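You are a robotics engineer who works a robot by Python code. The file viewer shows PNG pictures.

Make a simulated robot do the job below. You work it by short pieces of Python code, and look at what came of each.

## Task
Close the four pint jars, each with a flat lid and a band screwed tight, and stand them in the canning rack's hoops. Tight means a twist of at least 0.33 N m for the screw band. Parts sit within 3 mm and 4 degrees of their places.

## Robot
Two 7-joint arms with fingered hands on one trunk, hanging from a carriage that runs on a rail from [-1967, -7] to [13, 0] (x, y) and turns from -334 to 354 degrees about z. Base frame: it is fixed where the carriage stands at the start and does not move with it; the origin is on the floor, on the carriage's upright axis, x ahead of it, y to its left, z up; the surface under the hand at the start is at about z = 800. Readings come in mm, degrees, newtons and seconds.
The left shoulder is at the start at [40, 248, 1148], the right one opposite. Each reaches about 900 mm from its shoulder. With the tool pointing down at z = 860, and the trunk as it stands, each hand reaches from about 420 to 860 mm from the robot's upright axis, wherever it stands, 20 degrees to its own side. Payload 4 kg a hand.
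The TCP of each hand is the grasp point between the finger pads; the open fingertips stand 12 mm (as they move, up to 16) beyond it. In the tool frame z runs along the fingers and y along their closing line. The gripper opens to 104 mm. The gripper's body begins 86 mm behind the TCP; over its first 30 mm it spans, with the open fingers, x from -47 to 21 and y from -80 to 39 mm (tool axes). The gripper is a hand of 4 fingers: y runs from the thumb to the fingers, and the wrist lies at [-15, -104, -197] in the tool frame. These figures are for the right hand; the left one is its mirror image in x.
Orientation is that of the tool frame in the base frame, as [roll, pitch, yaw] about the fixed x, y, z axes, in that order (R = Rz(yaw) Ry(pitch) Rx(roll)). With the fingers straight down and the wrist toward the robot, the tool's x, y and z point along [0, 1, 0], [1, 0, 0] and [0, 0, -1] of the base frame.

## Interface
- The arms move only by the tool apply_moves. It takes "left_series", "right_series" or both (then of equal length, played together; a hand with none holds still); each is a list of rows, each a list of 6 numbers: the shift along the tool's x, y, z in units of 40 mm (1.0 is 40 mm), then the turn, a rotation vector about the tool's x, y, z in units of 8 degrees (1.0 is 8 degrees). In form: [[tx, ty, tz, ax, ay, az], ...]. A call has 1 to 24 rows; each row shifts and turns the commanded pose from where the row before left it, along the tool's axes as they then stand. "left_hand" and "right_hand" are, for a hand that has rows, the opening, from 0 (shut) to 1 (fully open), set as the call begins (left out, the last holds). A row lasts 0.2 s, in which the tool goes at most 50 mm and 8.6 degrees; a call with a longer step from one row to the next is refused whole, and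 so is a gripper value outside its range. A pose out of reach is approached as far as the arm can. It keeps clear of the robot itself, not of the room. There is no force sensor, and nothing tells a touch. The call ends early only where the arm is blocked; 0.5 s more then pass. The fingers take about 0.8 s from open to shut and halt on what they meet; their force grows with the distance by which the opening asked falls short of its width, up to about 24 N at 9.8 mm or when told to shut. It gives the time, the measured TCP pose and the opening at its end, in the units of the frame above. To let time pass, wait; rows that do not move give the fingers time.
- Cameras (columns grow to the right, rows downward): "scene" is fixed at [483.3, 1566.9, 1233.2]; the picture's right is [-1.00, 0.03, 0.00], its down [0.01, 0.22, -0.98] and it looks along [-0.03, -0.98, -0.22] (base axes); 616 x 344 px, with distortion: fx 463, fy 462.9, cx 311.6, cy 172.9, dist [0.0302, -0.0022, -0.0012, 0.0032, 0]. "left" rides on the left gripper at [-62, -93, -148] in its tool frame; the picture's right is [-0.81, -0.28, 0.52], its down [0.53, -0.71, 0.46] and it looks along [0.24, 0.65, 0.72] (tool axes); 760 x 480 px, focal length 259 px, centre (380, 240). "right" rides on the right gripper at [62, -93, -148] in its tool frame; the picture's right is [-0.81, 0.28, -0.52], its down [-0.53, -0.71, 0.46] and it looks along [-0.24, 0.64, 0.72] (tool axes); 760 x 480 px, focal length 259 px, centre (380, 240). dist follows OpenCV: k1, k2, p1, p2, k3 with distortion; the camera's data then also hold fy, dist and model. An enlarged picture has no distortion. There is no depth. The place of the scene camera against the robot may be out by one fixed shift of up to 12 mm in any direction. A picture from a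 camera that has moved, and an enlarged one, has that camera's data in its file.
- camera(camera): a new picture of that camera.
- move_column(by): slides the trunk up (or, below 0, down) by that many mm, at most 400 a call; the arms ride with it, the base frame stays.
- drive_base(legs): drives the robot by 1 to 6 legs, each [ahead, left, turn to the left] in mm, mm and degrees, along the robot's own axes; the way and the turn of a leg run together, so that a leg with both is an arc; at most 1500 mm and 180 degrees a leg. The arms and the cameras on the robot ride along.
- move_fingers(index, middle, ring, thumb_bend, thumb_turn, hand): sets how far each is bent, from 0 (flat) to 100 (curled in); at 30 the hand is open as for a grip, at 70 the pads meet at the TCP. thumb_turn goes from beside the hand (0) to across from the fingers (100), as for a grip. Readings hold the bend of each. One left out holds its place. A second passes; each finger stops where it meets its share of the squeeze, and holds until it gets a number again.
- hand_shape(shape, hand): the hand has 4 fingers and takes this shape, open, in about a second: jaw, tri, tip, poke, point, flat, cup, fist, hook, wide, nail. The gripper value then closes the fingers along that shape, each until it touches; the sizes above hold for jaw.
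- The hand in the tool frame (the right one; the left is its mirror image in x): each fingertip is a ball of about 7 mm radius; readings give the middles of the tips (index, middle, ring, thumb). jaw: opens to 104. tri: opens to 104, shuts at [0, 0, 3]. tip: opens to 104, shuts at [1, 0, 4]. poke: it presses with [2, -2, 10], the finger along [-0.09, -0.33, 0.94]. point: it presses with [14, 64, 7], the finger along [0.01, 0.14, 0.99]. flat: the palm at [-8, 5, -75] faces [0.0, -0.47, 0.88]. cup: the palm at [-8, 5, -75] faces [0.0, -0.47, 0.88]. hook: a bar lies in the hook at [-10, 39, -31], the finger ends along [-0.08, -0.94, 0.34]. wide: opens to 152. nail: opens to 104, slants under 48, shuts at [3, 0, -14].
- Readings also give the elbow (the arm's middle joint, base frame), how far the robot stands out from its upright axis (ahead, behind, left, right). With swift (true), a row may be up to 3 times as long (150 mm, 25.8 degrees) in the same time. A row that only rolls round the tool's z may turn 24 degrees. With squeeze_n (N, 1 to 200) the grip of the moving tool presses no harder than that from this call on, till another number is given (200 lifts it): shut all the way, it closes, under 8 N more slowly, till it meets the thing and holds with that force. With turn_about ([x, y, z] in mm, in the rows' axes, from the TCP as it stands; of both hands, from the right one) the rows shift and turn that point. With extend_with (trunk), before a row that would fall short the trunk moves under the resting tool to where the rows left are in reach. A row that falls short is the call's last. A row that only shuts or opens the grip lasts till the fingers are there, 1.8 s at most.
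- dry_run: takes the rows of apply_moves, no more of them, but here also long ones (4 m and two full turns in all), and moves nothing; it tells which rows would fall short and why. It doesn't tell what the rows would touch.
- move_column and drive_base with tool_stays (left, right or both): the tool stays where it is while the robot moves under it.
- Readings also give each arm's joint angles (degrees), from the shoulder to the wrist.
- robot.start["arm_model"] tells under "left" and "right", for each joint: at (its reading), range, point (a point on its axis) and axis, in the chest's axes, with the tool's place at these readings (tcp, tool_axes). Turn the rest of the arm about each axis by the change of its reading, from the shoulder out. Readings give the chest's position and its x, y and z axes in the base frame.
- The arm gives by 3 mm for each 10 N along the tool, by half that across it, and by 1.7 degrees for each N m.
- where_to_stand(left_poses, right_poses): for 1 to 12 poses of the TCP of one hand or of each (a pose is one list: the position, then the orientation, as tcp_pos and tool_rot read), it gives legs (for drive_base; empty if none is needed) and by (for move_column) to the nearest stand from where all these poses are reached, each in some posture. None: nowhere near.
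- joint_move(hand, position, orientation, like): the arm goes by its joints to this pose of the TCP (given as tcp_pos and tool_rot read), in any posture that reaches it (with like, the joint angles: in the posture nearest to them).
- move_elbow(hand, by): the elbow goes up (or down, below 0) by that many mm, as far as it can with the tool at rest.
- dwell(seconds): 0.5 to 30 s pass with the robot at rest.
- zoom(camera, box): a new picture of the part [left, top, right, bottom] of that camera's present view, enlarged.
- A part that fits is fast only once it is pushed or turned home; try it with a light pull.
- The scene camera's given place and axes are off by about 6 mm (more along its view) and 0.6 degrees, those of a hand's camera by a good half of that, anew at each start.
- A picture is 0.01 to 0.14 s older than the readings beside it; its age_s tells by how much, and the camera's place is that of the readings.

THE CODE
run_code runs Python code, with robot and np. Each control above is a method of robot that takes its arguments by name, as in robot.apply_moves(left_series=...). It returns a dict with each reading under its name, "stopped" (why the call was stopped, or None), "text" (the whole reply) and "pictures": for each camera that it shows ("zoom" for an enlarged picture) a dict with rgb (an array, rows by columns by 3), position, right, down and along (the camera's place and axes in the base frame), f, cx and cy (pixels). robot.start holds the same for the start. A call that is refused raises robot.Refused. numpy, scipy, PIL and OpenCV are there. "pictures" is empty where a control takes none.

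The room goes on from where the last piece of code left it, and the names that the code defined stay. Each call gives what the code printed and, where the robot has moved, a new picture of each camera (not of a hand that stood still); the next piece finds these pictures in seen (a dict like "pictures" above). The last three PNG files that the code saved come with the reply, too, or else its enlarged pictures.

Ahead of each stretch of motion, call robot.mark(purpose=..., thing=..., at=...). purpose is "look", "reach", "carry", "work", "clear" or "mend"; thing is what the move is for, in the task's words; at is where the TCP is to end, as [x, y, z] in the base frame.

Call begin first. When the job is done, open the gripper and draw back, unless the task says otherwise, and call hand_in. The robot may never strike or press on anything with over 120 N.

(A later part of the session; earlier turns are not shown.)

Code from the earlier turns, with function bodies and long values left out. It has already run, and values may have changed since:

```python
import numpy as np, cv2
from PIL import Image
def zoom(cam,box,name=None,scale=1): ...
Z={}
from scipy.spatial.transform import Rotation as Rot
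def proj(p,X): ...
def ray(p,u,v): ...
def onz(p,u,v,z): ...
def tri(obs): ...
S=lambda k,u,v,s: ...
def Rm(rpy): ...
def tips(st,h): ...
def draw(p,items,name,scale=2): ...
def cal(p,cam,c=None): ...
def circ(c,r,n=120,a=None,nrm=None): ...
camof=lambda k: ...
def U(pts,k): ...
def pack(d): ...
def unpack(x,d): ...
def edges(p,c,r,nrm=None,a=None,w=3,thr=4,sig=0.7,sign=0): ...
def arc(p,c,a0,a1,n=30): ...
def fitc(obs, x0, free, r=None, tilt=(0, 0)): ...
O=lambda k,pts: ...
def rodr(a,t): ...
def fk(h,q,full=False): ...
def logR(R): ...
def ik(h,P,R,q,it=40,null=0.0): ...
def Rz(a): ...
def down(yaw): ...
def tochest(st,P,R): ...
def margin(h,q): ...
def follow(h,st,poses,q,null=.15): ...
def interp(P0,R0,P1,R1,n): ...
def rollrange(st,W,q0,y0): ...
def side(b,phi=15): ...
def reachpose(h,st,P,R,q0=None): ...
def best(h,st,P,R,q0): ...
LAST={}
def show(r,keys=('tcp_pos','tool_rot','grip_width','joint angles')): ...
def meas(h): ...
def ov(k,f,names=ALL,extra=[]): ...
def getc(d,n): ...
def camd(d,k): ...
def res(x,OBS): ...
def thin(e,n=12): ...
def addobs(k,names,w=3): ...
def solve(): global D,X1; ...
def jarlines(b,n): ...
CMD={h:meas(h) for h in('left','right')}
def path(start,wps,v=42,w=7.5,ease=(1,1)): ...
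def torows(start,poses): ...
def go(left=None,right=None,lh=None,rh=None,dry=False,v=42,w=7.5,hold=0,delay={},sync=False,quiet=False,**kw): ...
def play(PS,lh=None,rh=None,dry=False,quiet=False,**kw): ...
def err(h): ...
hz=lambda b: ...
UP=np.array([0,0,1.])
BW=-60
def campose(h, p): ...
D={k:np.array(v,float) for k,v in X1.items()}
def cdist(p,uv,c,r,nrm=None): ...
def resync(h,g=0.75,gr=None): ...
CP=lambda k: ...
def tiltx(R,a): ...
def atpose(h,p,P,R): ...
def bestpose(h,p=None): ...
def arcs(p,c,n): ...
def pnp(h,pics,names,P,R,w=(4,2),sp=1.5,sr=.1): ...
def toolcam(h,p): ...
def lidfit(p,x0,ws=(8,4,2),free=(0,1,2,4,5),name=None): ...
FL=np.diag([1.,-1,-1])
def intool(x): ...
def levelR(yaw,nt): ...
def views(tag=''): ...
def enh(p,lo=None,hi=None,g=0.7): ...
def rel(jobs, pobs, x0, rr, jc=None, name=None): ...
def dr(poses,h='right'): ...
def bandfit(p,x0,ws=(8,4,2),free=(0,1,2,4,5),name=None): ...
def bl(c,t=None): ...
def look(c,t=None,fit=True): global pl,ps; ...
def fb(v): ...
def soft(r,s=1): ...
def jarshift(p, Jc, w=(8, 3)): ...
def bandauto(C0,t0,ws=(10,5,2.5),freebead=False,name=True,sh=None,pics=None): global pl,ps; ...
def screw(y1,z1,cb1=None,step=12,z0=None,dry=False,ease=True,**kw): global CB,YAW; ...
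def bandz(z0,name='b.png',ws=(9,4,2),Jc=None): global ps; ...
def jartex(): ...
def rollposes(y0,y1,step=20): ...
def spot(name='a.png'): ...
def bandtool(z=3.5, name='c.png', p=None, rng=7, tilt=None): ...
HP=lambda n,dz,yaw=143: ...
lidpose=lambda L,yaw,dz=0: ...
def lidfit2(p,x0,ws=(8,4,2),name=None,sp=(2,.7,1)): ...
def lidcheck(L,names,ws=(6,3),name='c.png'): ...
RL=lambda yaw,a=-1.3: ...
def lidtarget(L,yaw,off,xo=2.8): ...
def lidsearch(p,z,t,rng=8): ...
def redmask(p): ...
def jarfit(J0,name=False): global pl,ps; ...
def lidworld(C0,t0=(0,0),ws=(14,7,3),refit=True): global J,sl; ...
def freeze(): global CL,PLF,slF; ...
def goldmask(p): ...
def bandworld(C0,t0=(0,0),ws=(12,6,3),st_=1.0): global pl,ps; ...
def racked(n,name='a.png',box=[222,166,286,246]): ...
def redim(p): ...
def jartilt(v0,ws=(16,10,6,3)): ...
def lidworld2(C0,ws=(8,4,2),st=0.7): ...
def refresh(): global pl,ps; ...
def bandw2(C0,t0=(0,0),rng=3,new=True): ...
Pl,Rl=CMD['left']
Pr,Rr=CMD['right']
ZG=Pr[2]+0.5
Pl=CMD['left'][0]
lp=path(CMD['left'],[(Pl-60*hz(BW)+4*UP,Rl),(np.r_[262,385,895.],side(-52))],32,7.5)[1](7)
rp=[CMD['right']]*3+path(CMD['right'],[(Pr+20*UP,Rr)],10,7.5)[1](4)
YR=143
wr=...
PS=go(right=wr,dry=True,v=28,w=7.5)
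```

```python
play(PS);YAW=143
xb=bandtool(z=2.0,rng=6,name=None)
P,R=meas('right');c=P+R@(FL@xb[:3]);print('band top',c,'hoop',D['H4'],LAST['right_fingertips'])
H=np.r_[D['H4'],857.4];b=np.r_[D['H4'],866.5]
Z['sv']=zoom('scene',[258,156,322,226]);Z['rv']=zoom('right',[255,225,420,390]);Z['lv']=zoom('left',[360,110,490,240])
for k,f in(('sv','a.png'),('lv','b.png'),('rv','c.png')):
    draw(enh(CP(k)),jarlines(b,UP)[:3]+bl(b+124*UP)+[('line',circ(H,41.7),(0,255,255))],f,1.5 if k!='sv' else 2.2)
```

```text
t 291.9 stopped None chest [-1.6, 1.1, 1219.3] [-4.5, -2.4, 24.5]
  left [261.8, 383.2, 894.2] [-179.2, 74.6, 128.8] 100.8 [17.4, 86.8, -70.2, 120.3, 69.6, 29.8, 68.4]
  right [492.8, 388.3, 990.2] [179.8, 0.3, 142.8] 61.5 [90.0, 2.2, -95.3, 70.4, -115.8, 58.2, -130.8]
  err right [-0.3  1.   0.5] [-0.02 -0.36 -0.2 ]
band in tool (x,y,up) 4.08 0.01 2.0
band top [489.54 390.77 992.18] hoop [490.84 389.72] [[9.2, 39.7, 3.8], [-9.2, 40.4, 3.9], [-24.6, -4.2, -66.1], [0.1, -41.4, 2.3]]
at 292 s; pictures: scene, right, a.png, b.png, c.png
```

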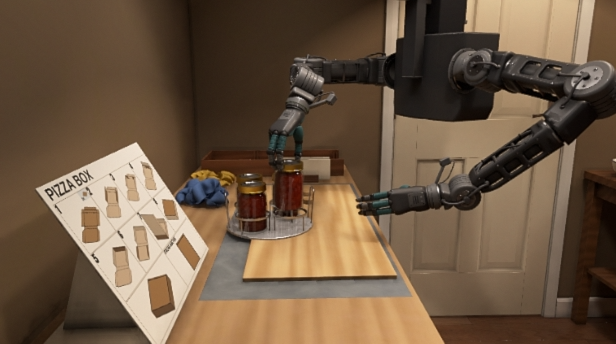

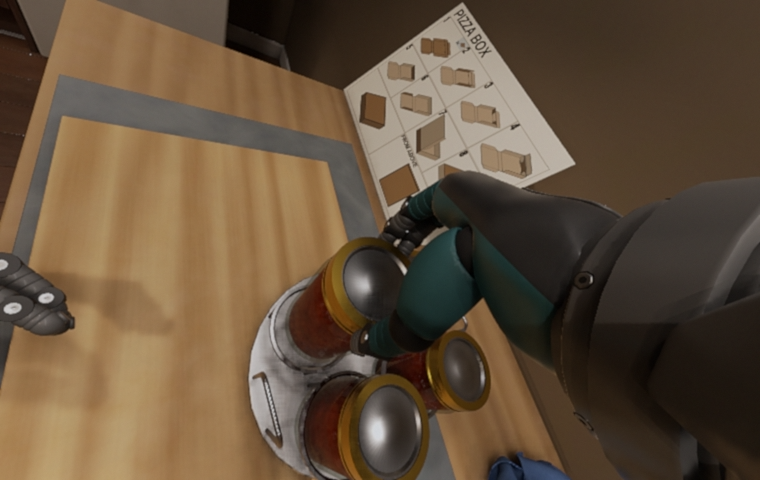

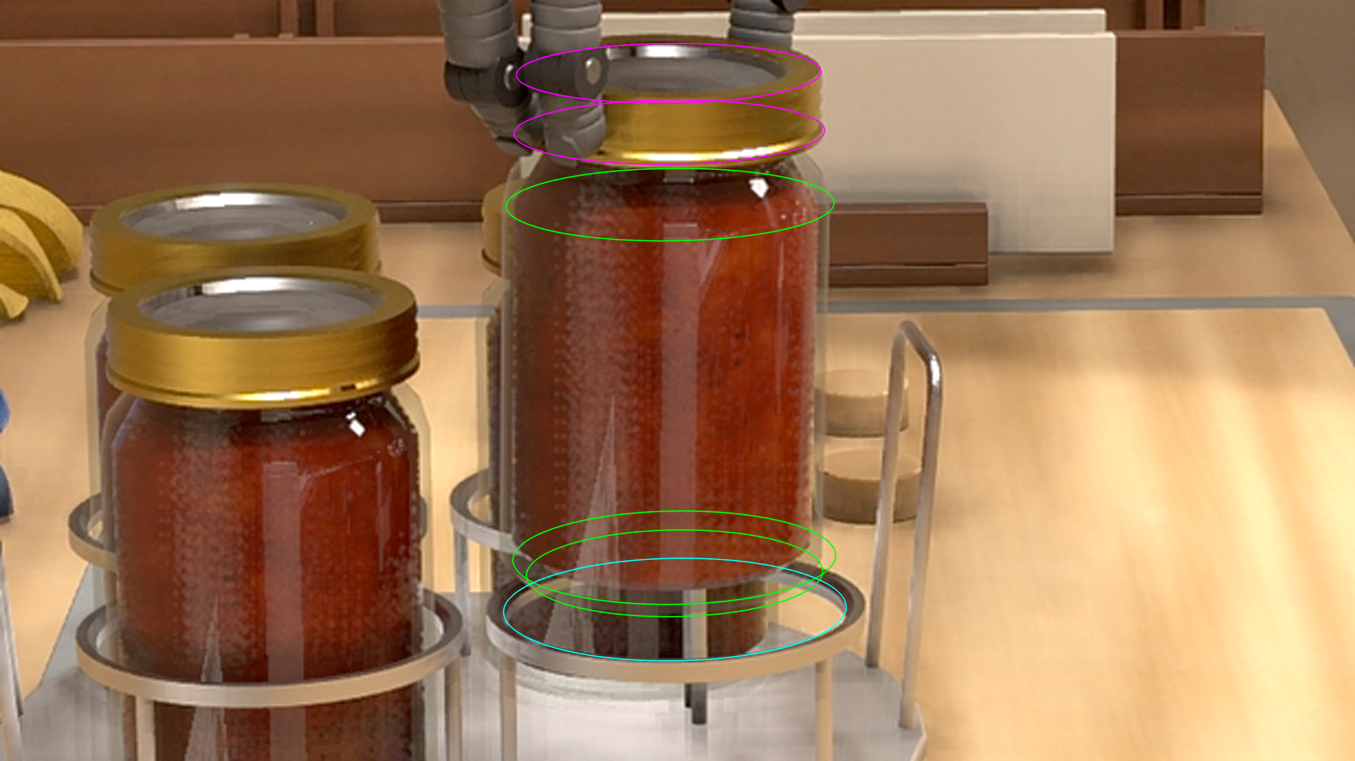

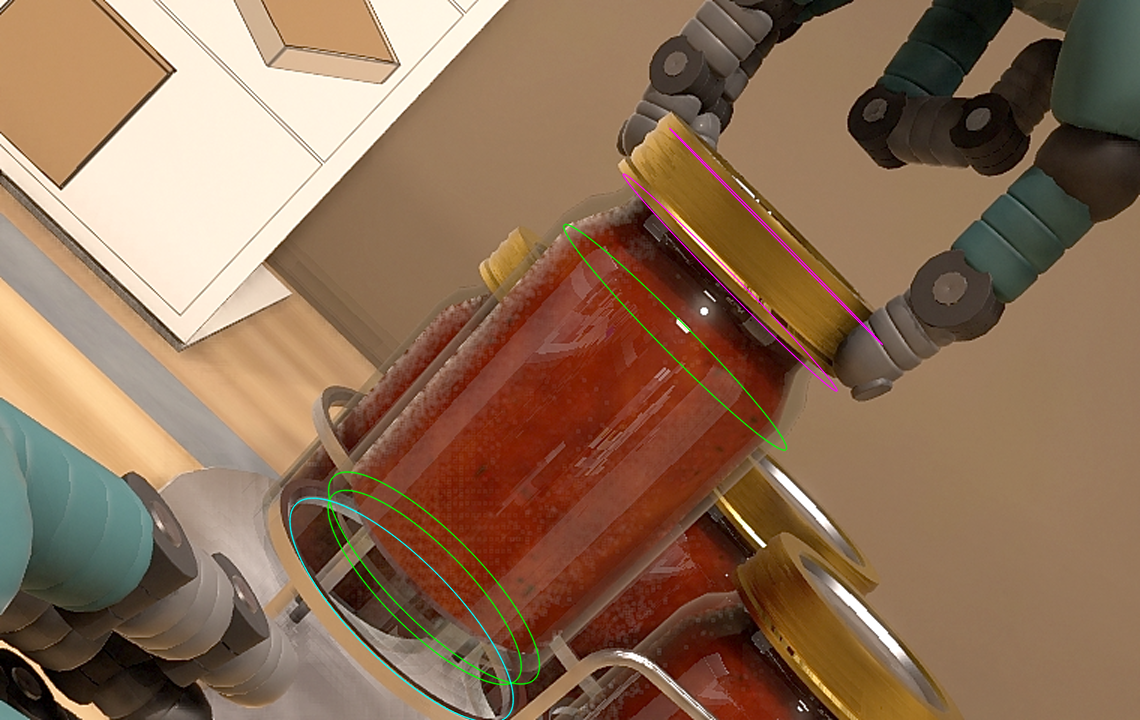

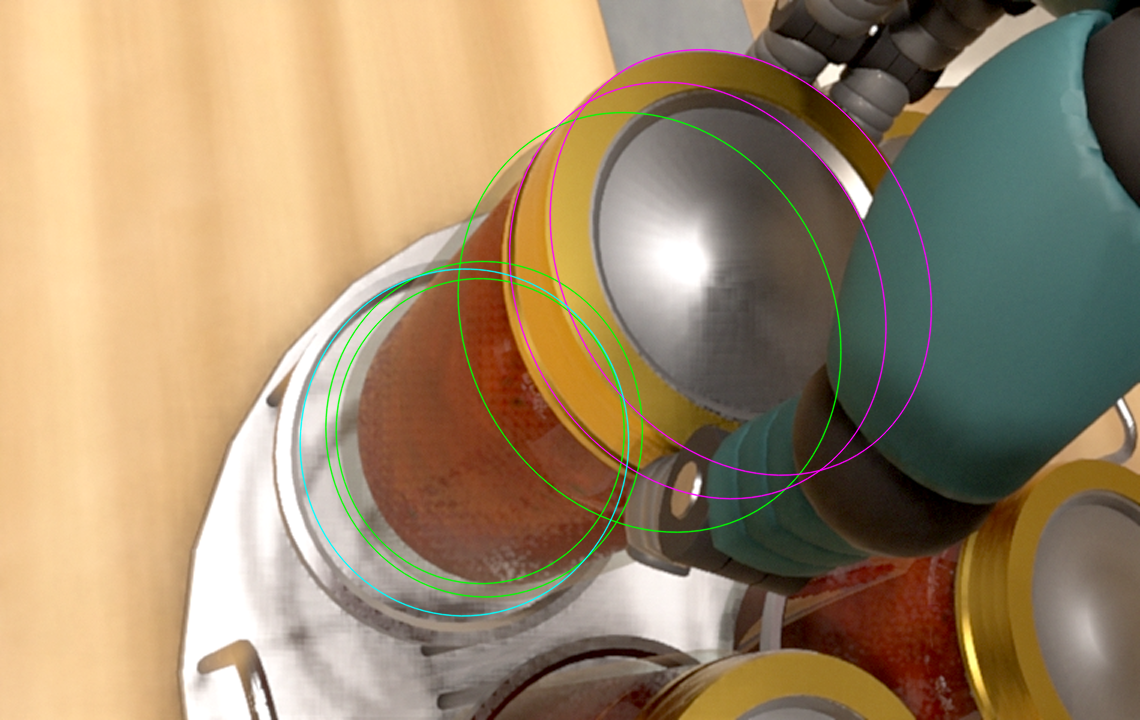

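```python
P0,R0=CMD['right'];R1=Rot.from_euler('y',1.4,degrees=True).as_matrix()@R0
P1=P0+[-0.3,-0.7,0]
go(right=[(P1-6*UP,R1,4),(np.r_[P1[:2],934.0],R1)],v=11)
racked('H4',box=[258,166,322,246])
Z['rv']=zoom('right',[255,225,420,390]);Image.fromarray(enh(Z['rv'])['rgb']).save('c.png')
```

```text
t 294.0 stopped None chest [-1.4, 1.1, 1219.4] [-4.5, -2.4, 24.5]
  left [261.9, 383.3, 894.2] [-179.2, 74.6, 128.8] 100.8 [17.4, 86.8, -70.2, 120.3, 69.6, 29.8, 68.4]
  right [493.8, 387.6, 936.2] [-179.3, -0.8, 142.9] 61.5 [85.5, 1.7, -97.8, 68.2, -118.0, 53.8, -130.2]
  err right [1.  1.  2.2] [-0.08 -0.34 -0.09]
at 294 s; pictures: scene, right, a.png, c.png
```

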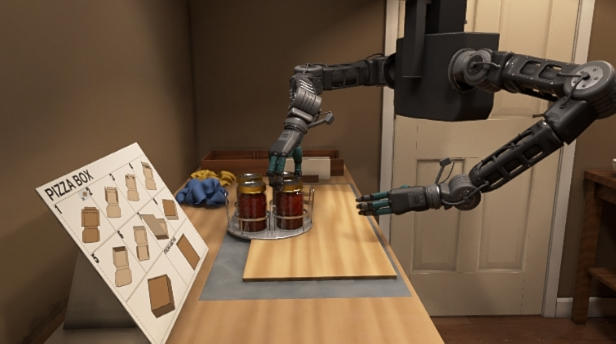

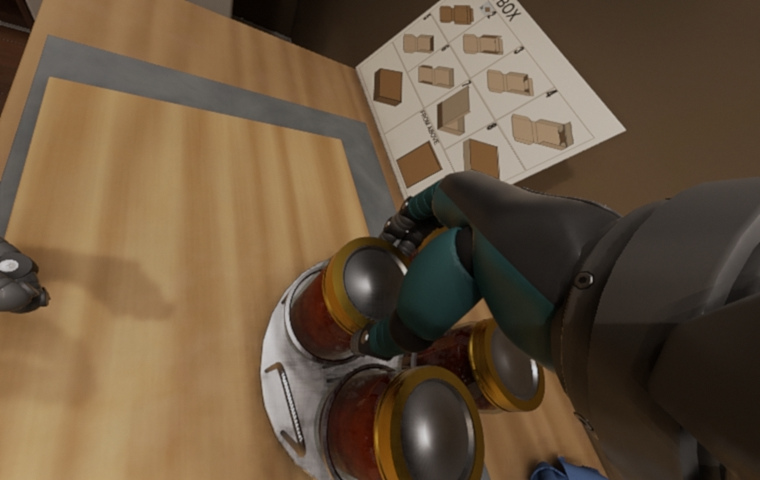

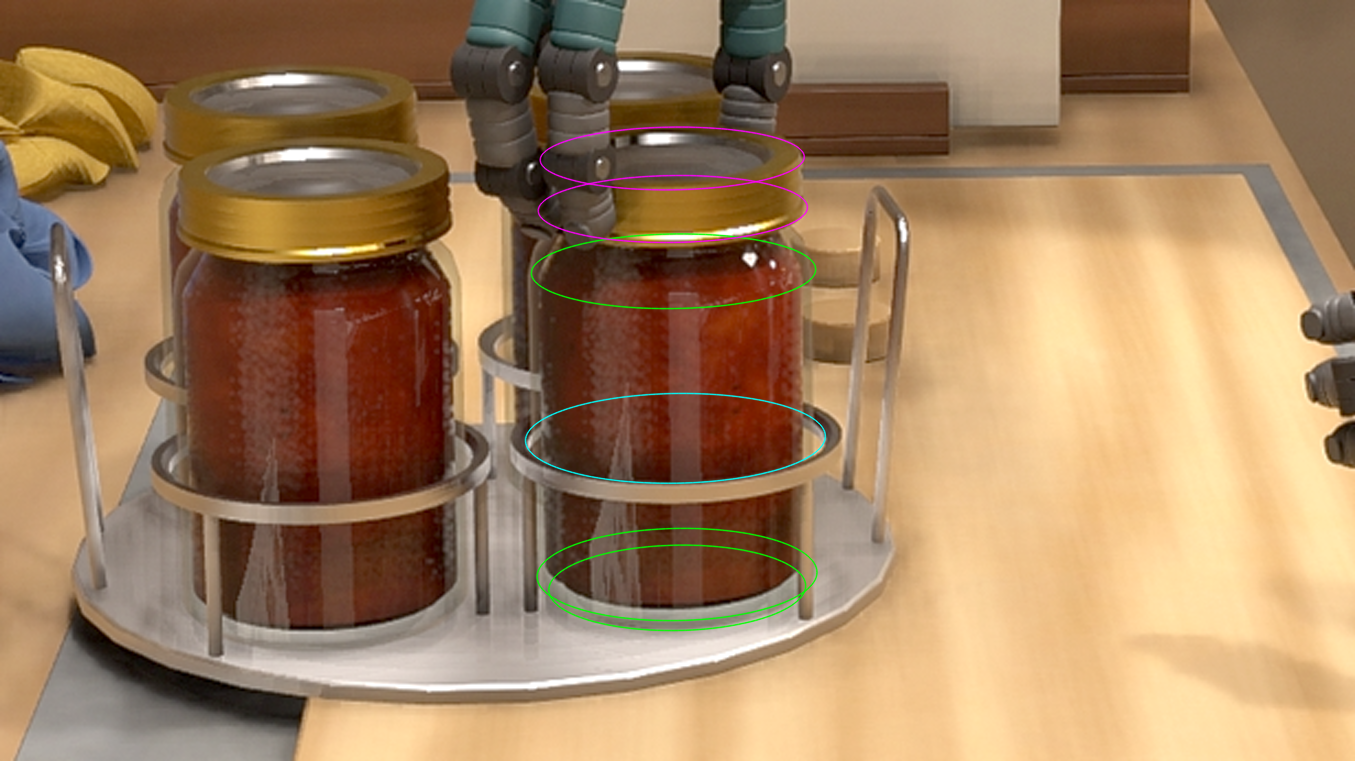

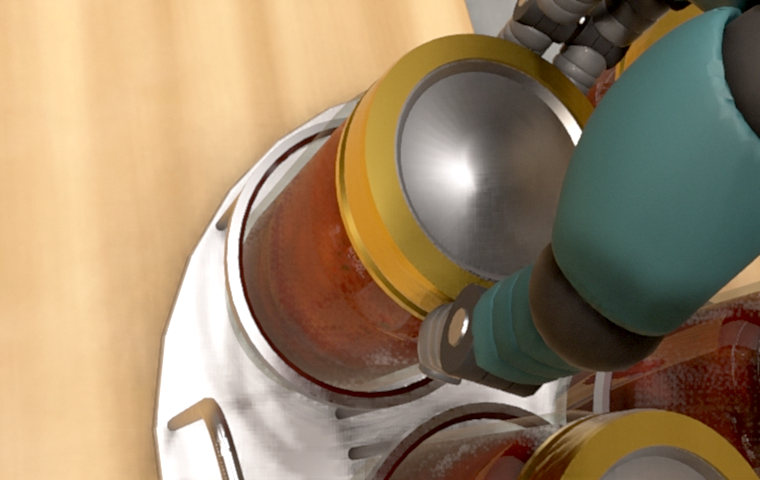

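```python
robot.mark(purpose='clear',thing='the jars in the canning rack',at=[430,220,1040])
P0,R0=CMD['right']
n,f=path(CMD['right'],[(P0+40*UP,R0,16),(np.r_[478,345,1025.],down(145)),(np.r_[430,220,1040.],down(148))],36,7.5)
rp=[CMD['right']]*3+f(n)
play({'right':rp},rh=0.86)
it=[]
for nme in('H1','H2','H3','H4'):
    b=np.r_[D[nme],813.5];it+=bl(b+124*UP)[:1]+[('line',circ(np.r_[D[nme],857.4],41.7),(0,255,255))]
Z['sv']=zoom('scene',[215,165,325,245]);draw(enh(CP('sv')),it,'a.png',2.4)
Z['rv']=zoom('right',[290,110,540,290]);draw(enh(CP('rv')),it,'b.png',1.6)
Z['lv']=zoom('left',[345,135,515,305]);Image.fromarray(enh(Z['lv'])['rgb']).resize((1216,768)).save('c.png')
```

```text
t 297.7 stopped None chest [-0.4, -0.7, 1217.5] [-4.5, -2.4, 24.5]
  left [262.3, 383.7, 894.4] [-179.2, 74.6, 128.8] 100.8 [17.5, 87.0, -70.1, 120.5, 69.7, 29.7, 68.4]
  right [429.8, 219.3, 1037.8] [179.8, 0.3, 147.7] 90.2 [95.4, 32.2, -92.6, 115.6, -116.5, 66.1, -122.6]
  err right [-0.2 -0.7 -2.2] [ 0.01 -0.36 -0.3 ]
at 298 s; pictures: scene, right, a.png, b.png, c.png
```

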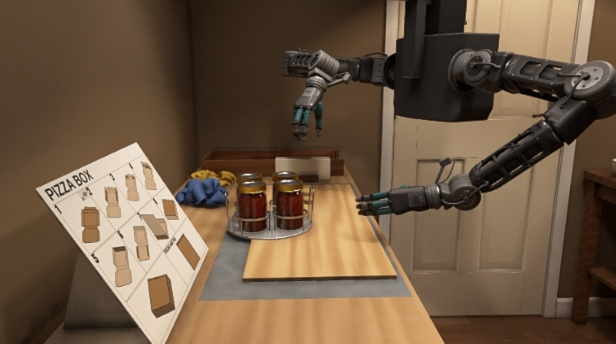

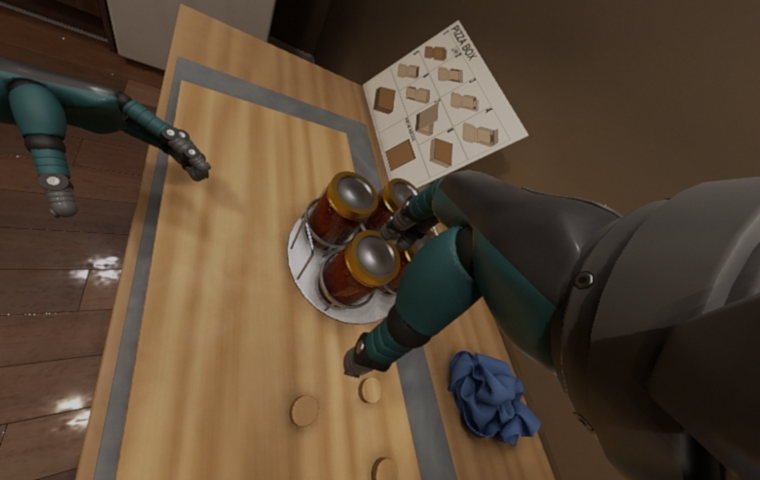

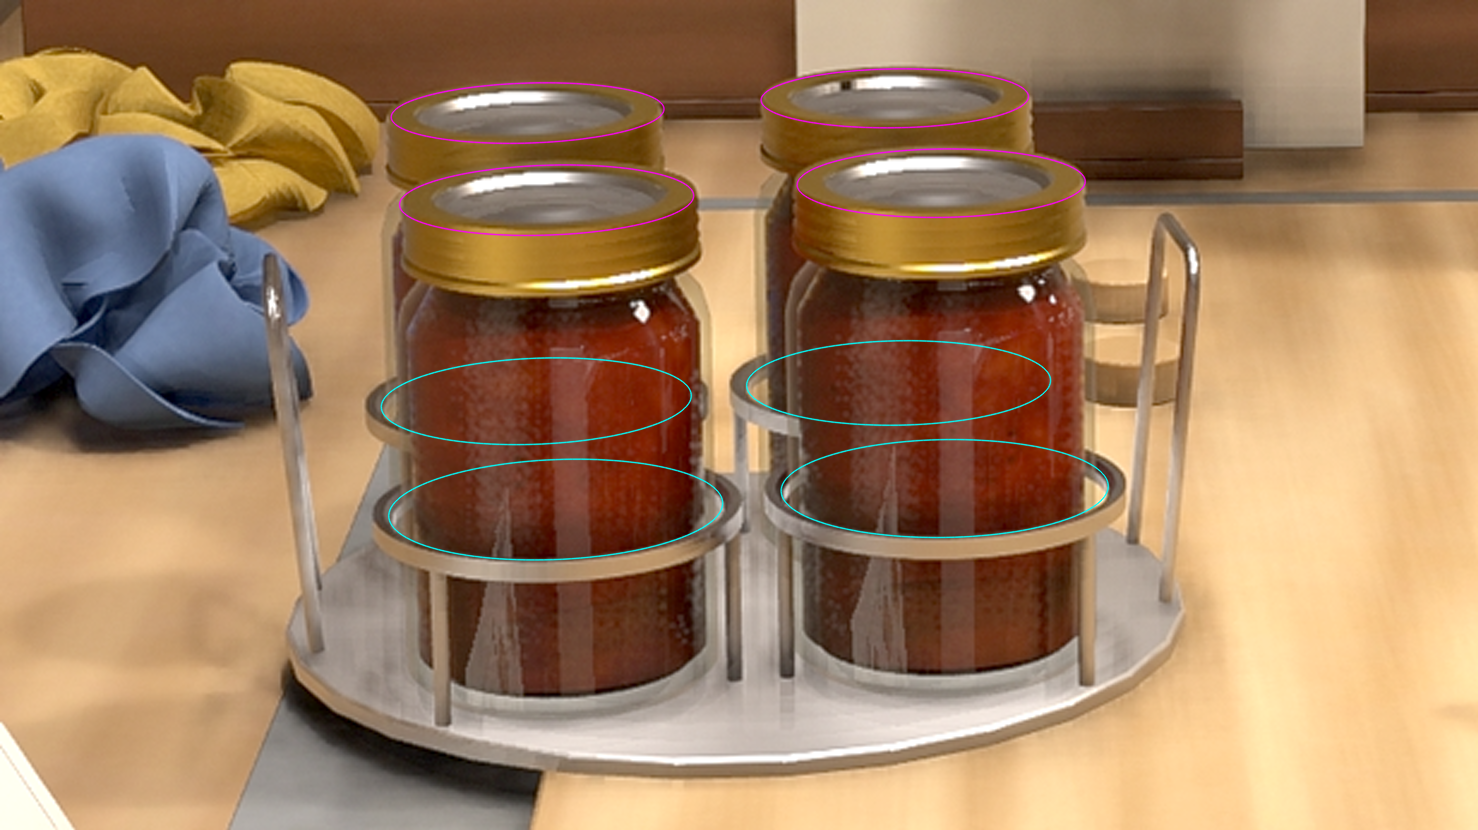

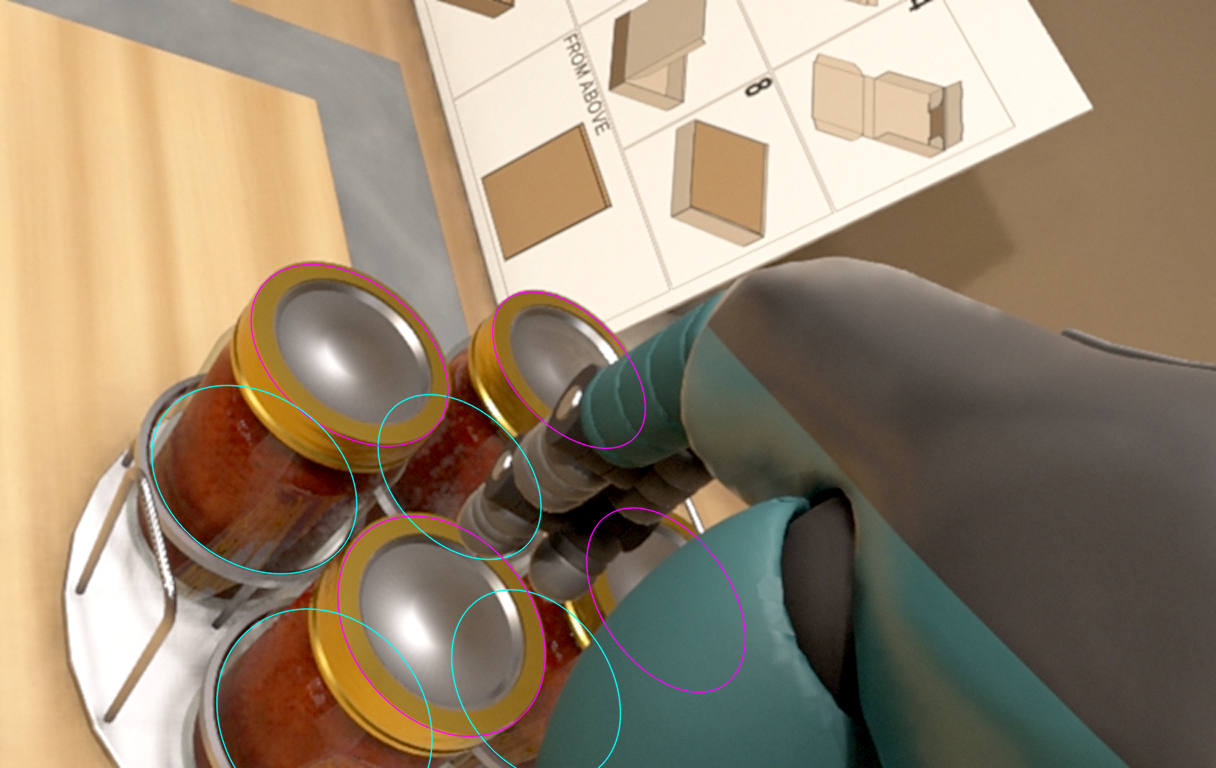

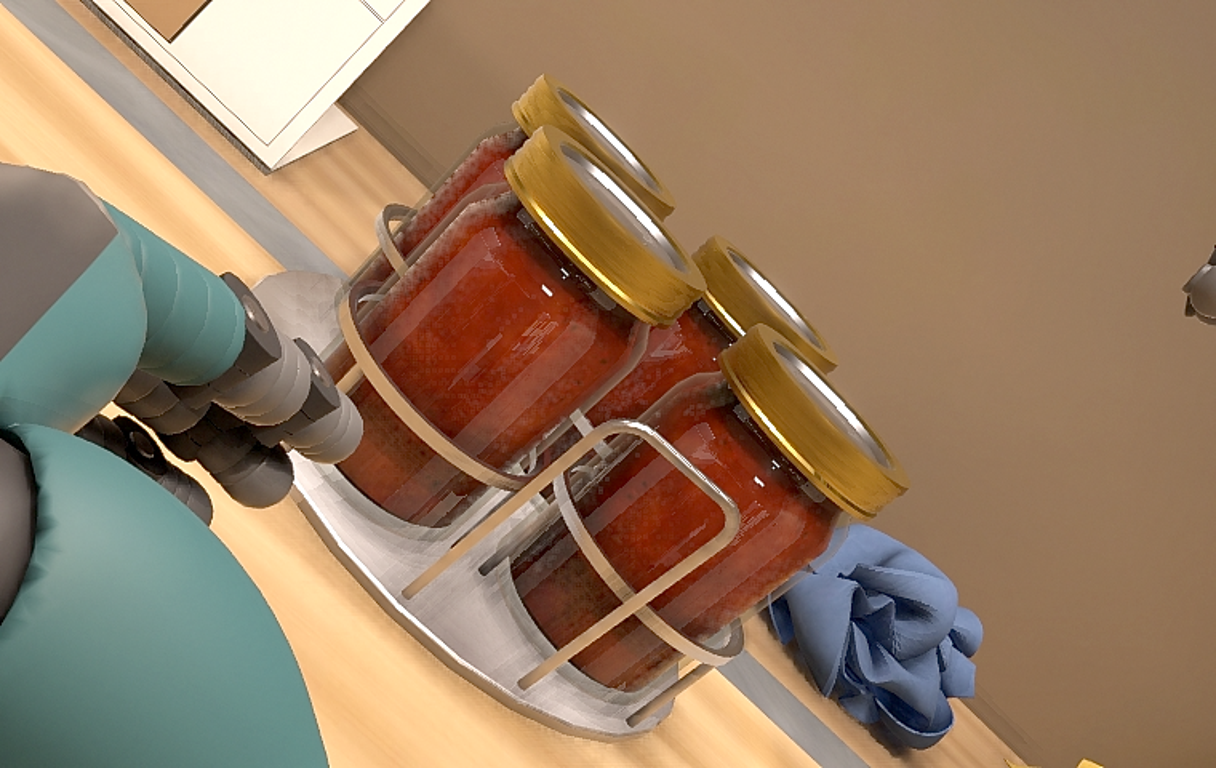

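Request:
hand_in()

```text
Handed in.
```

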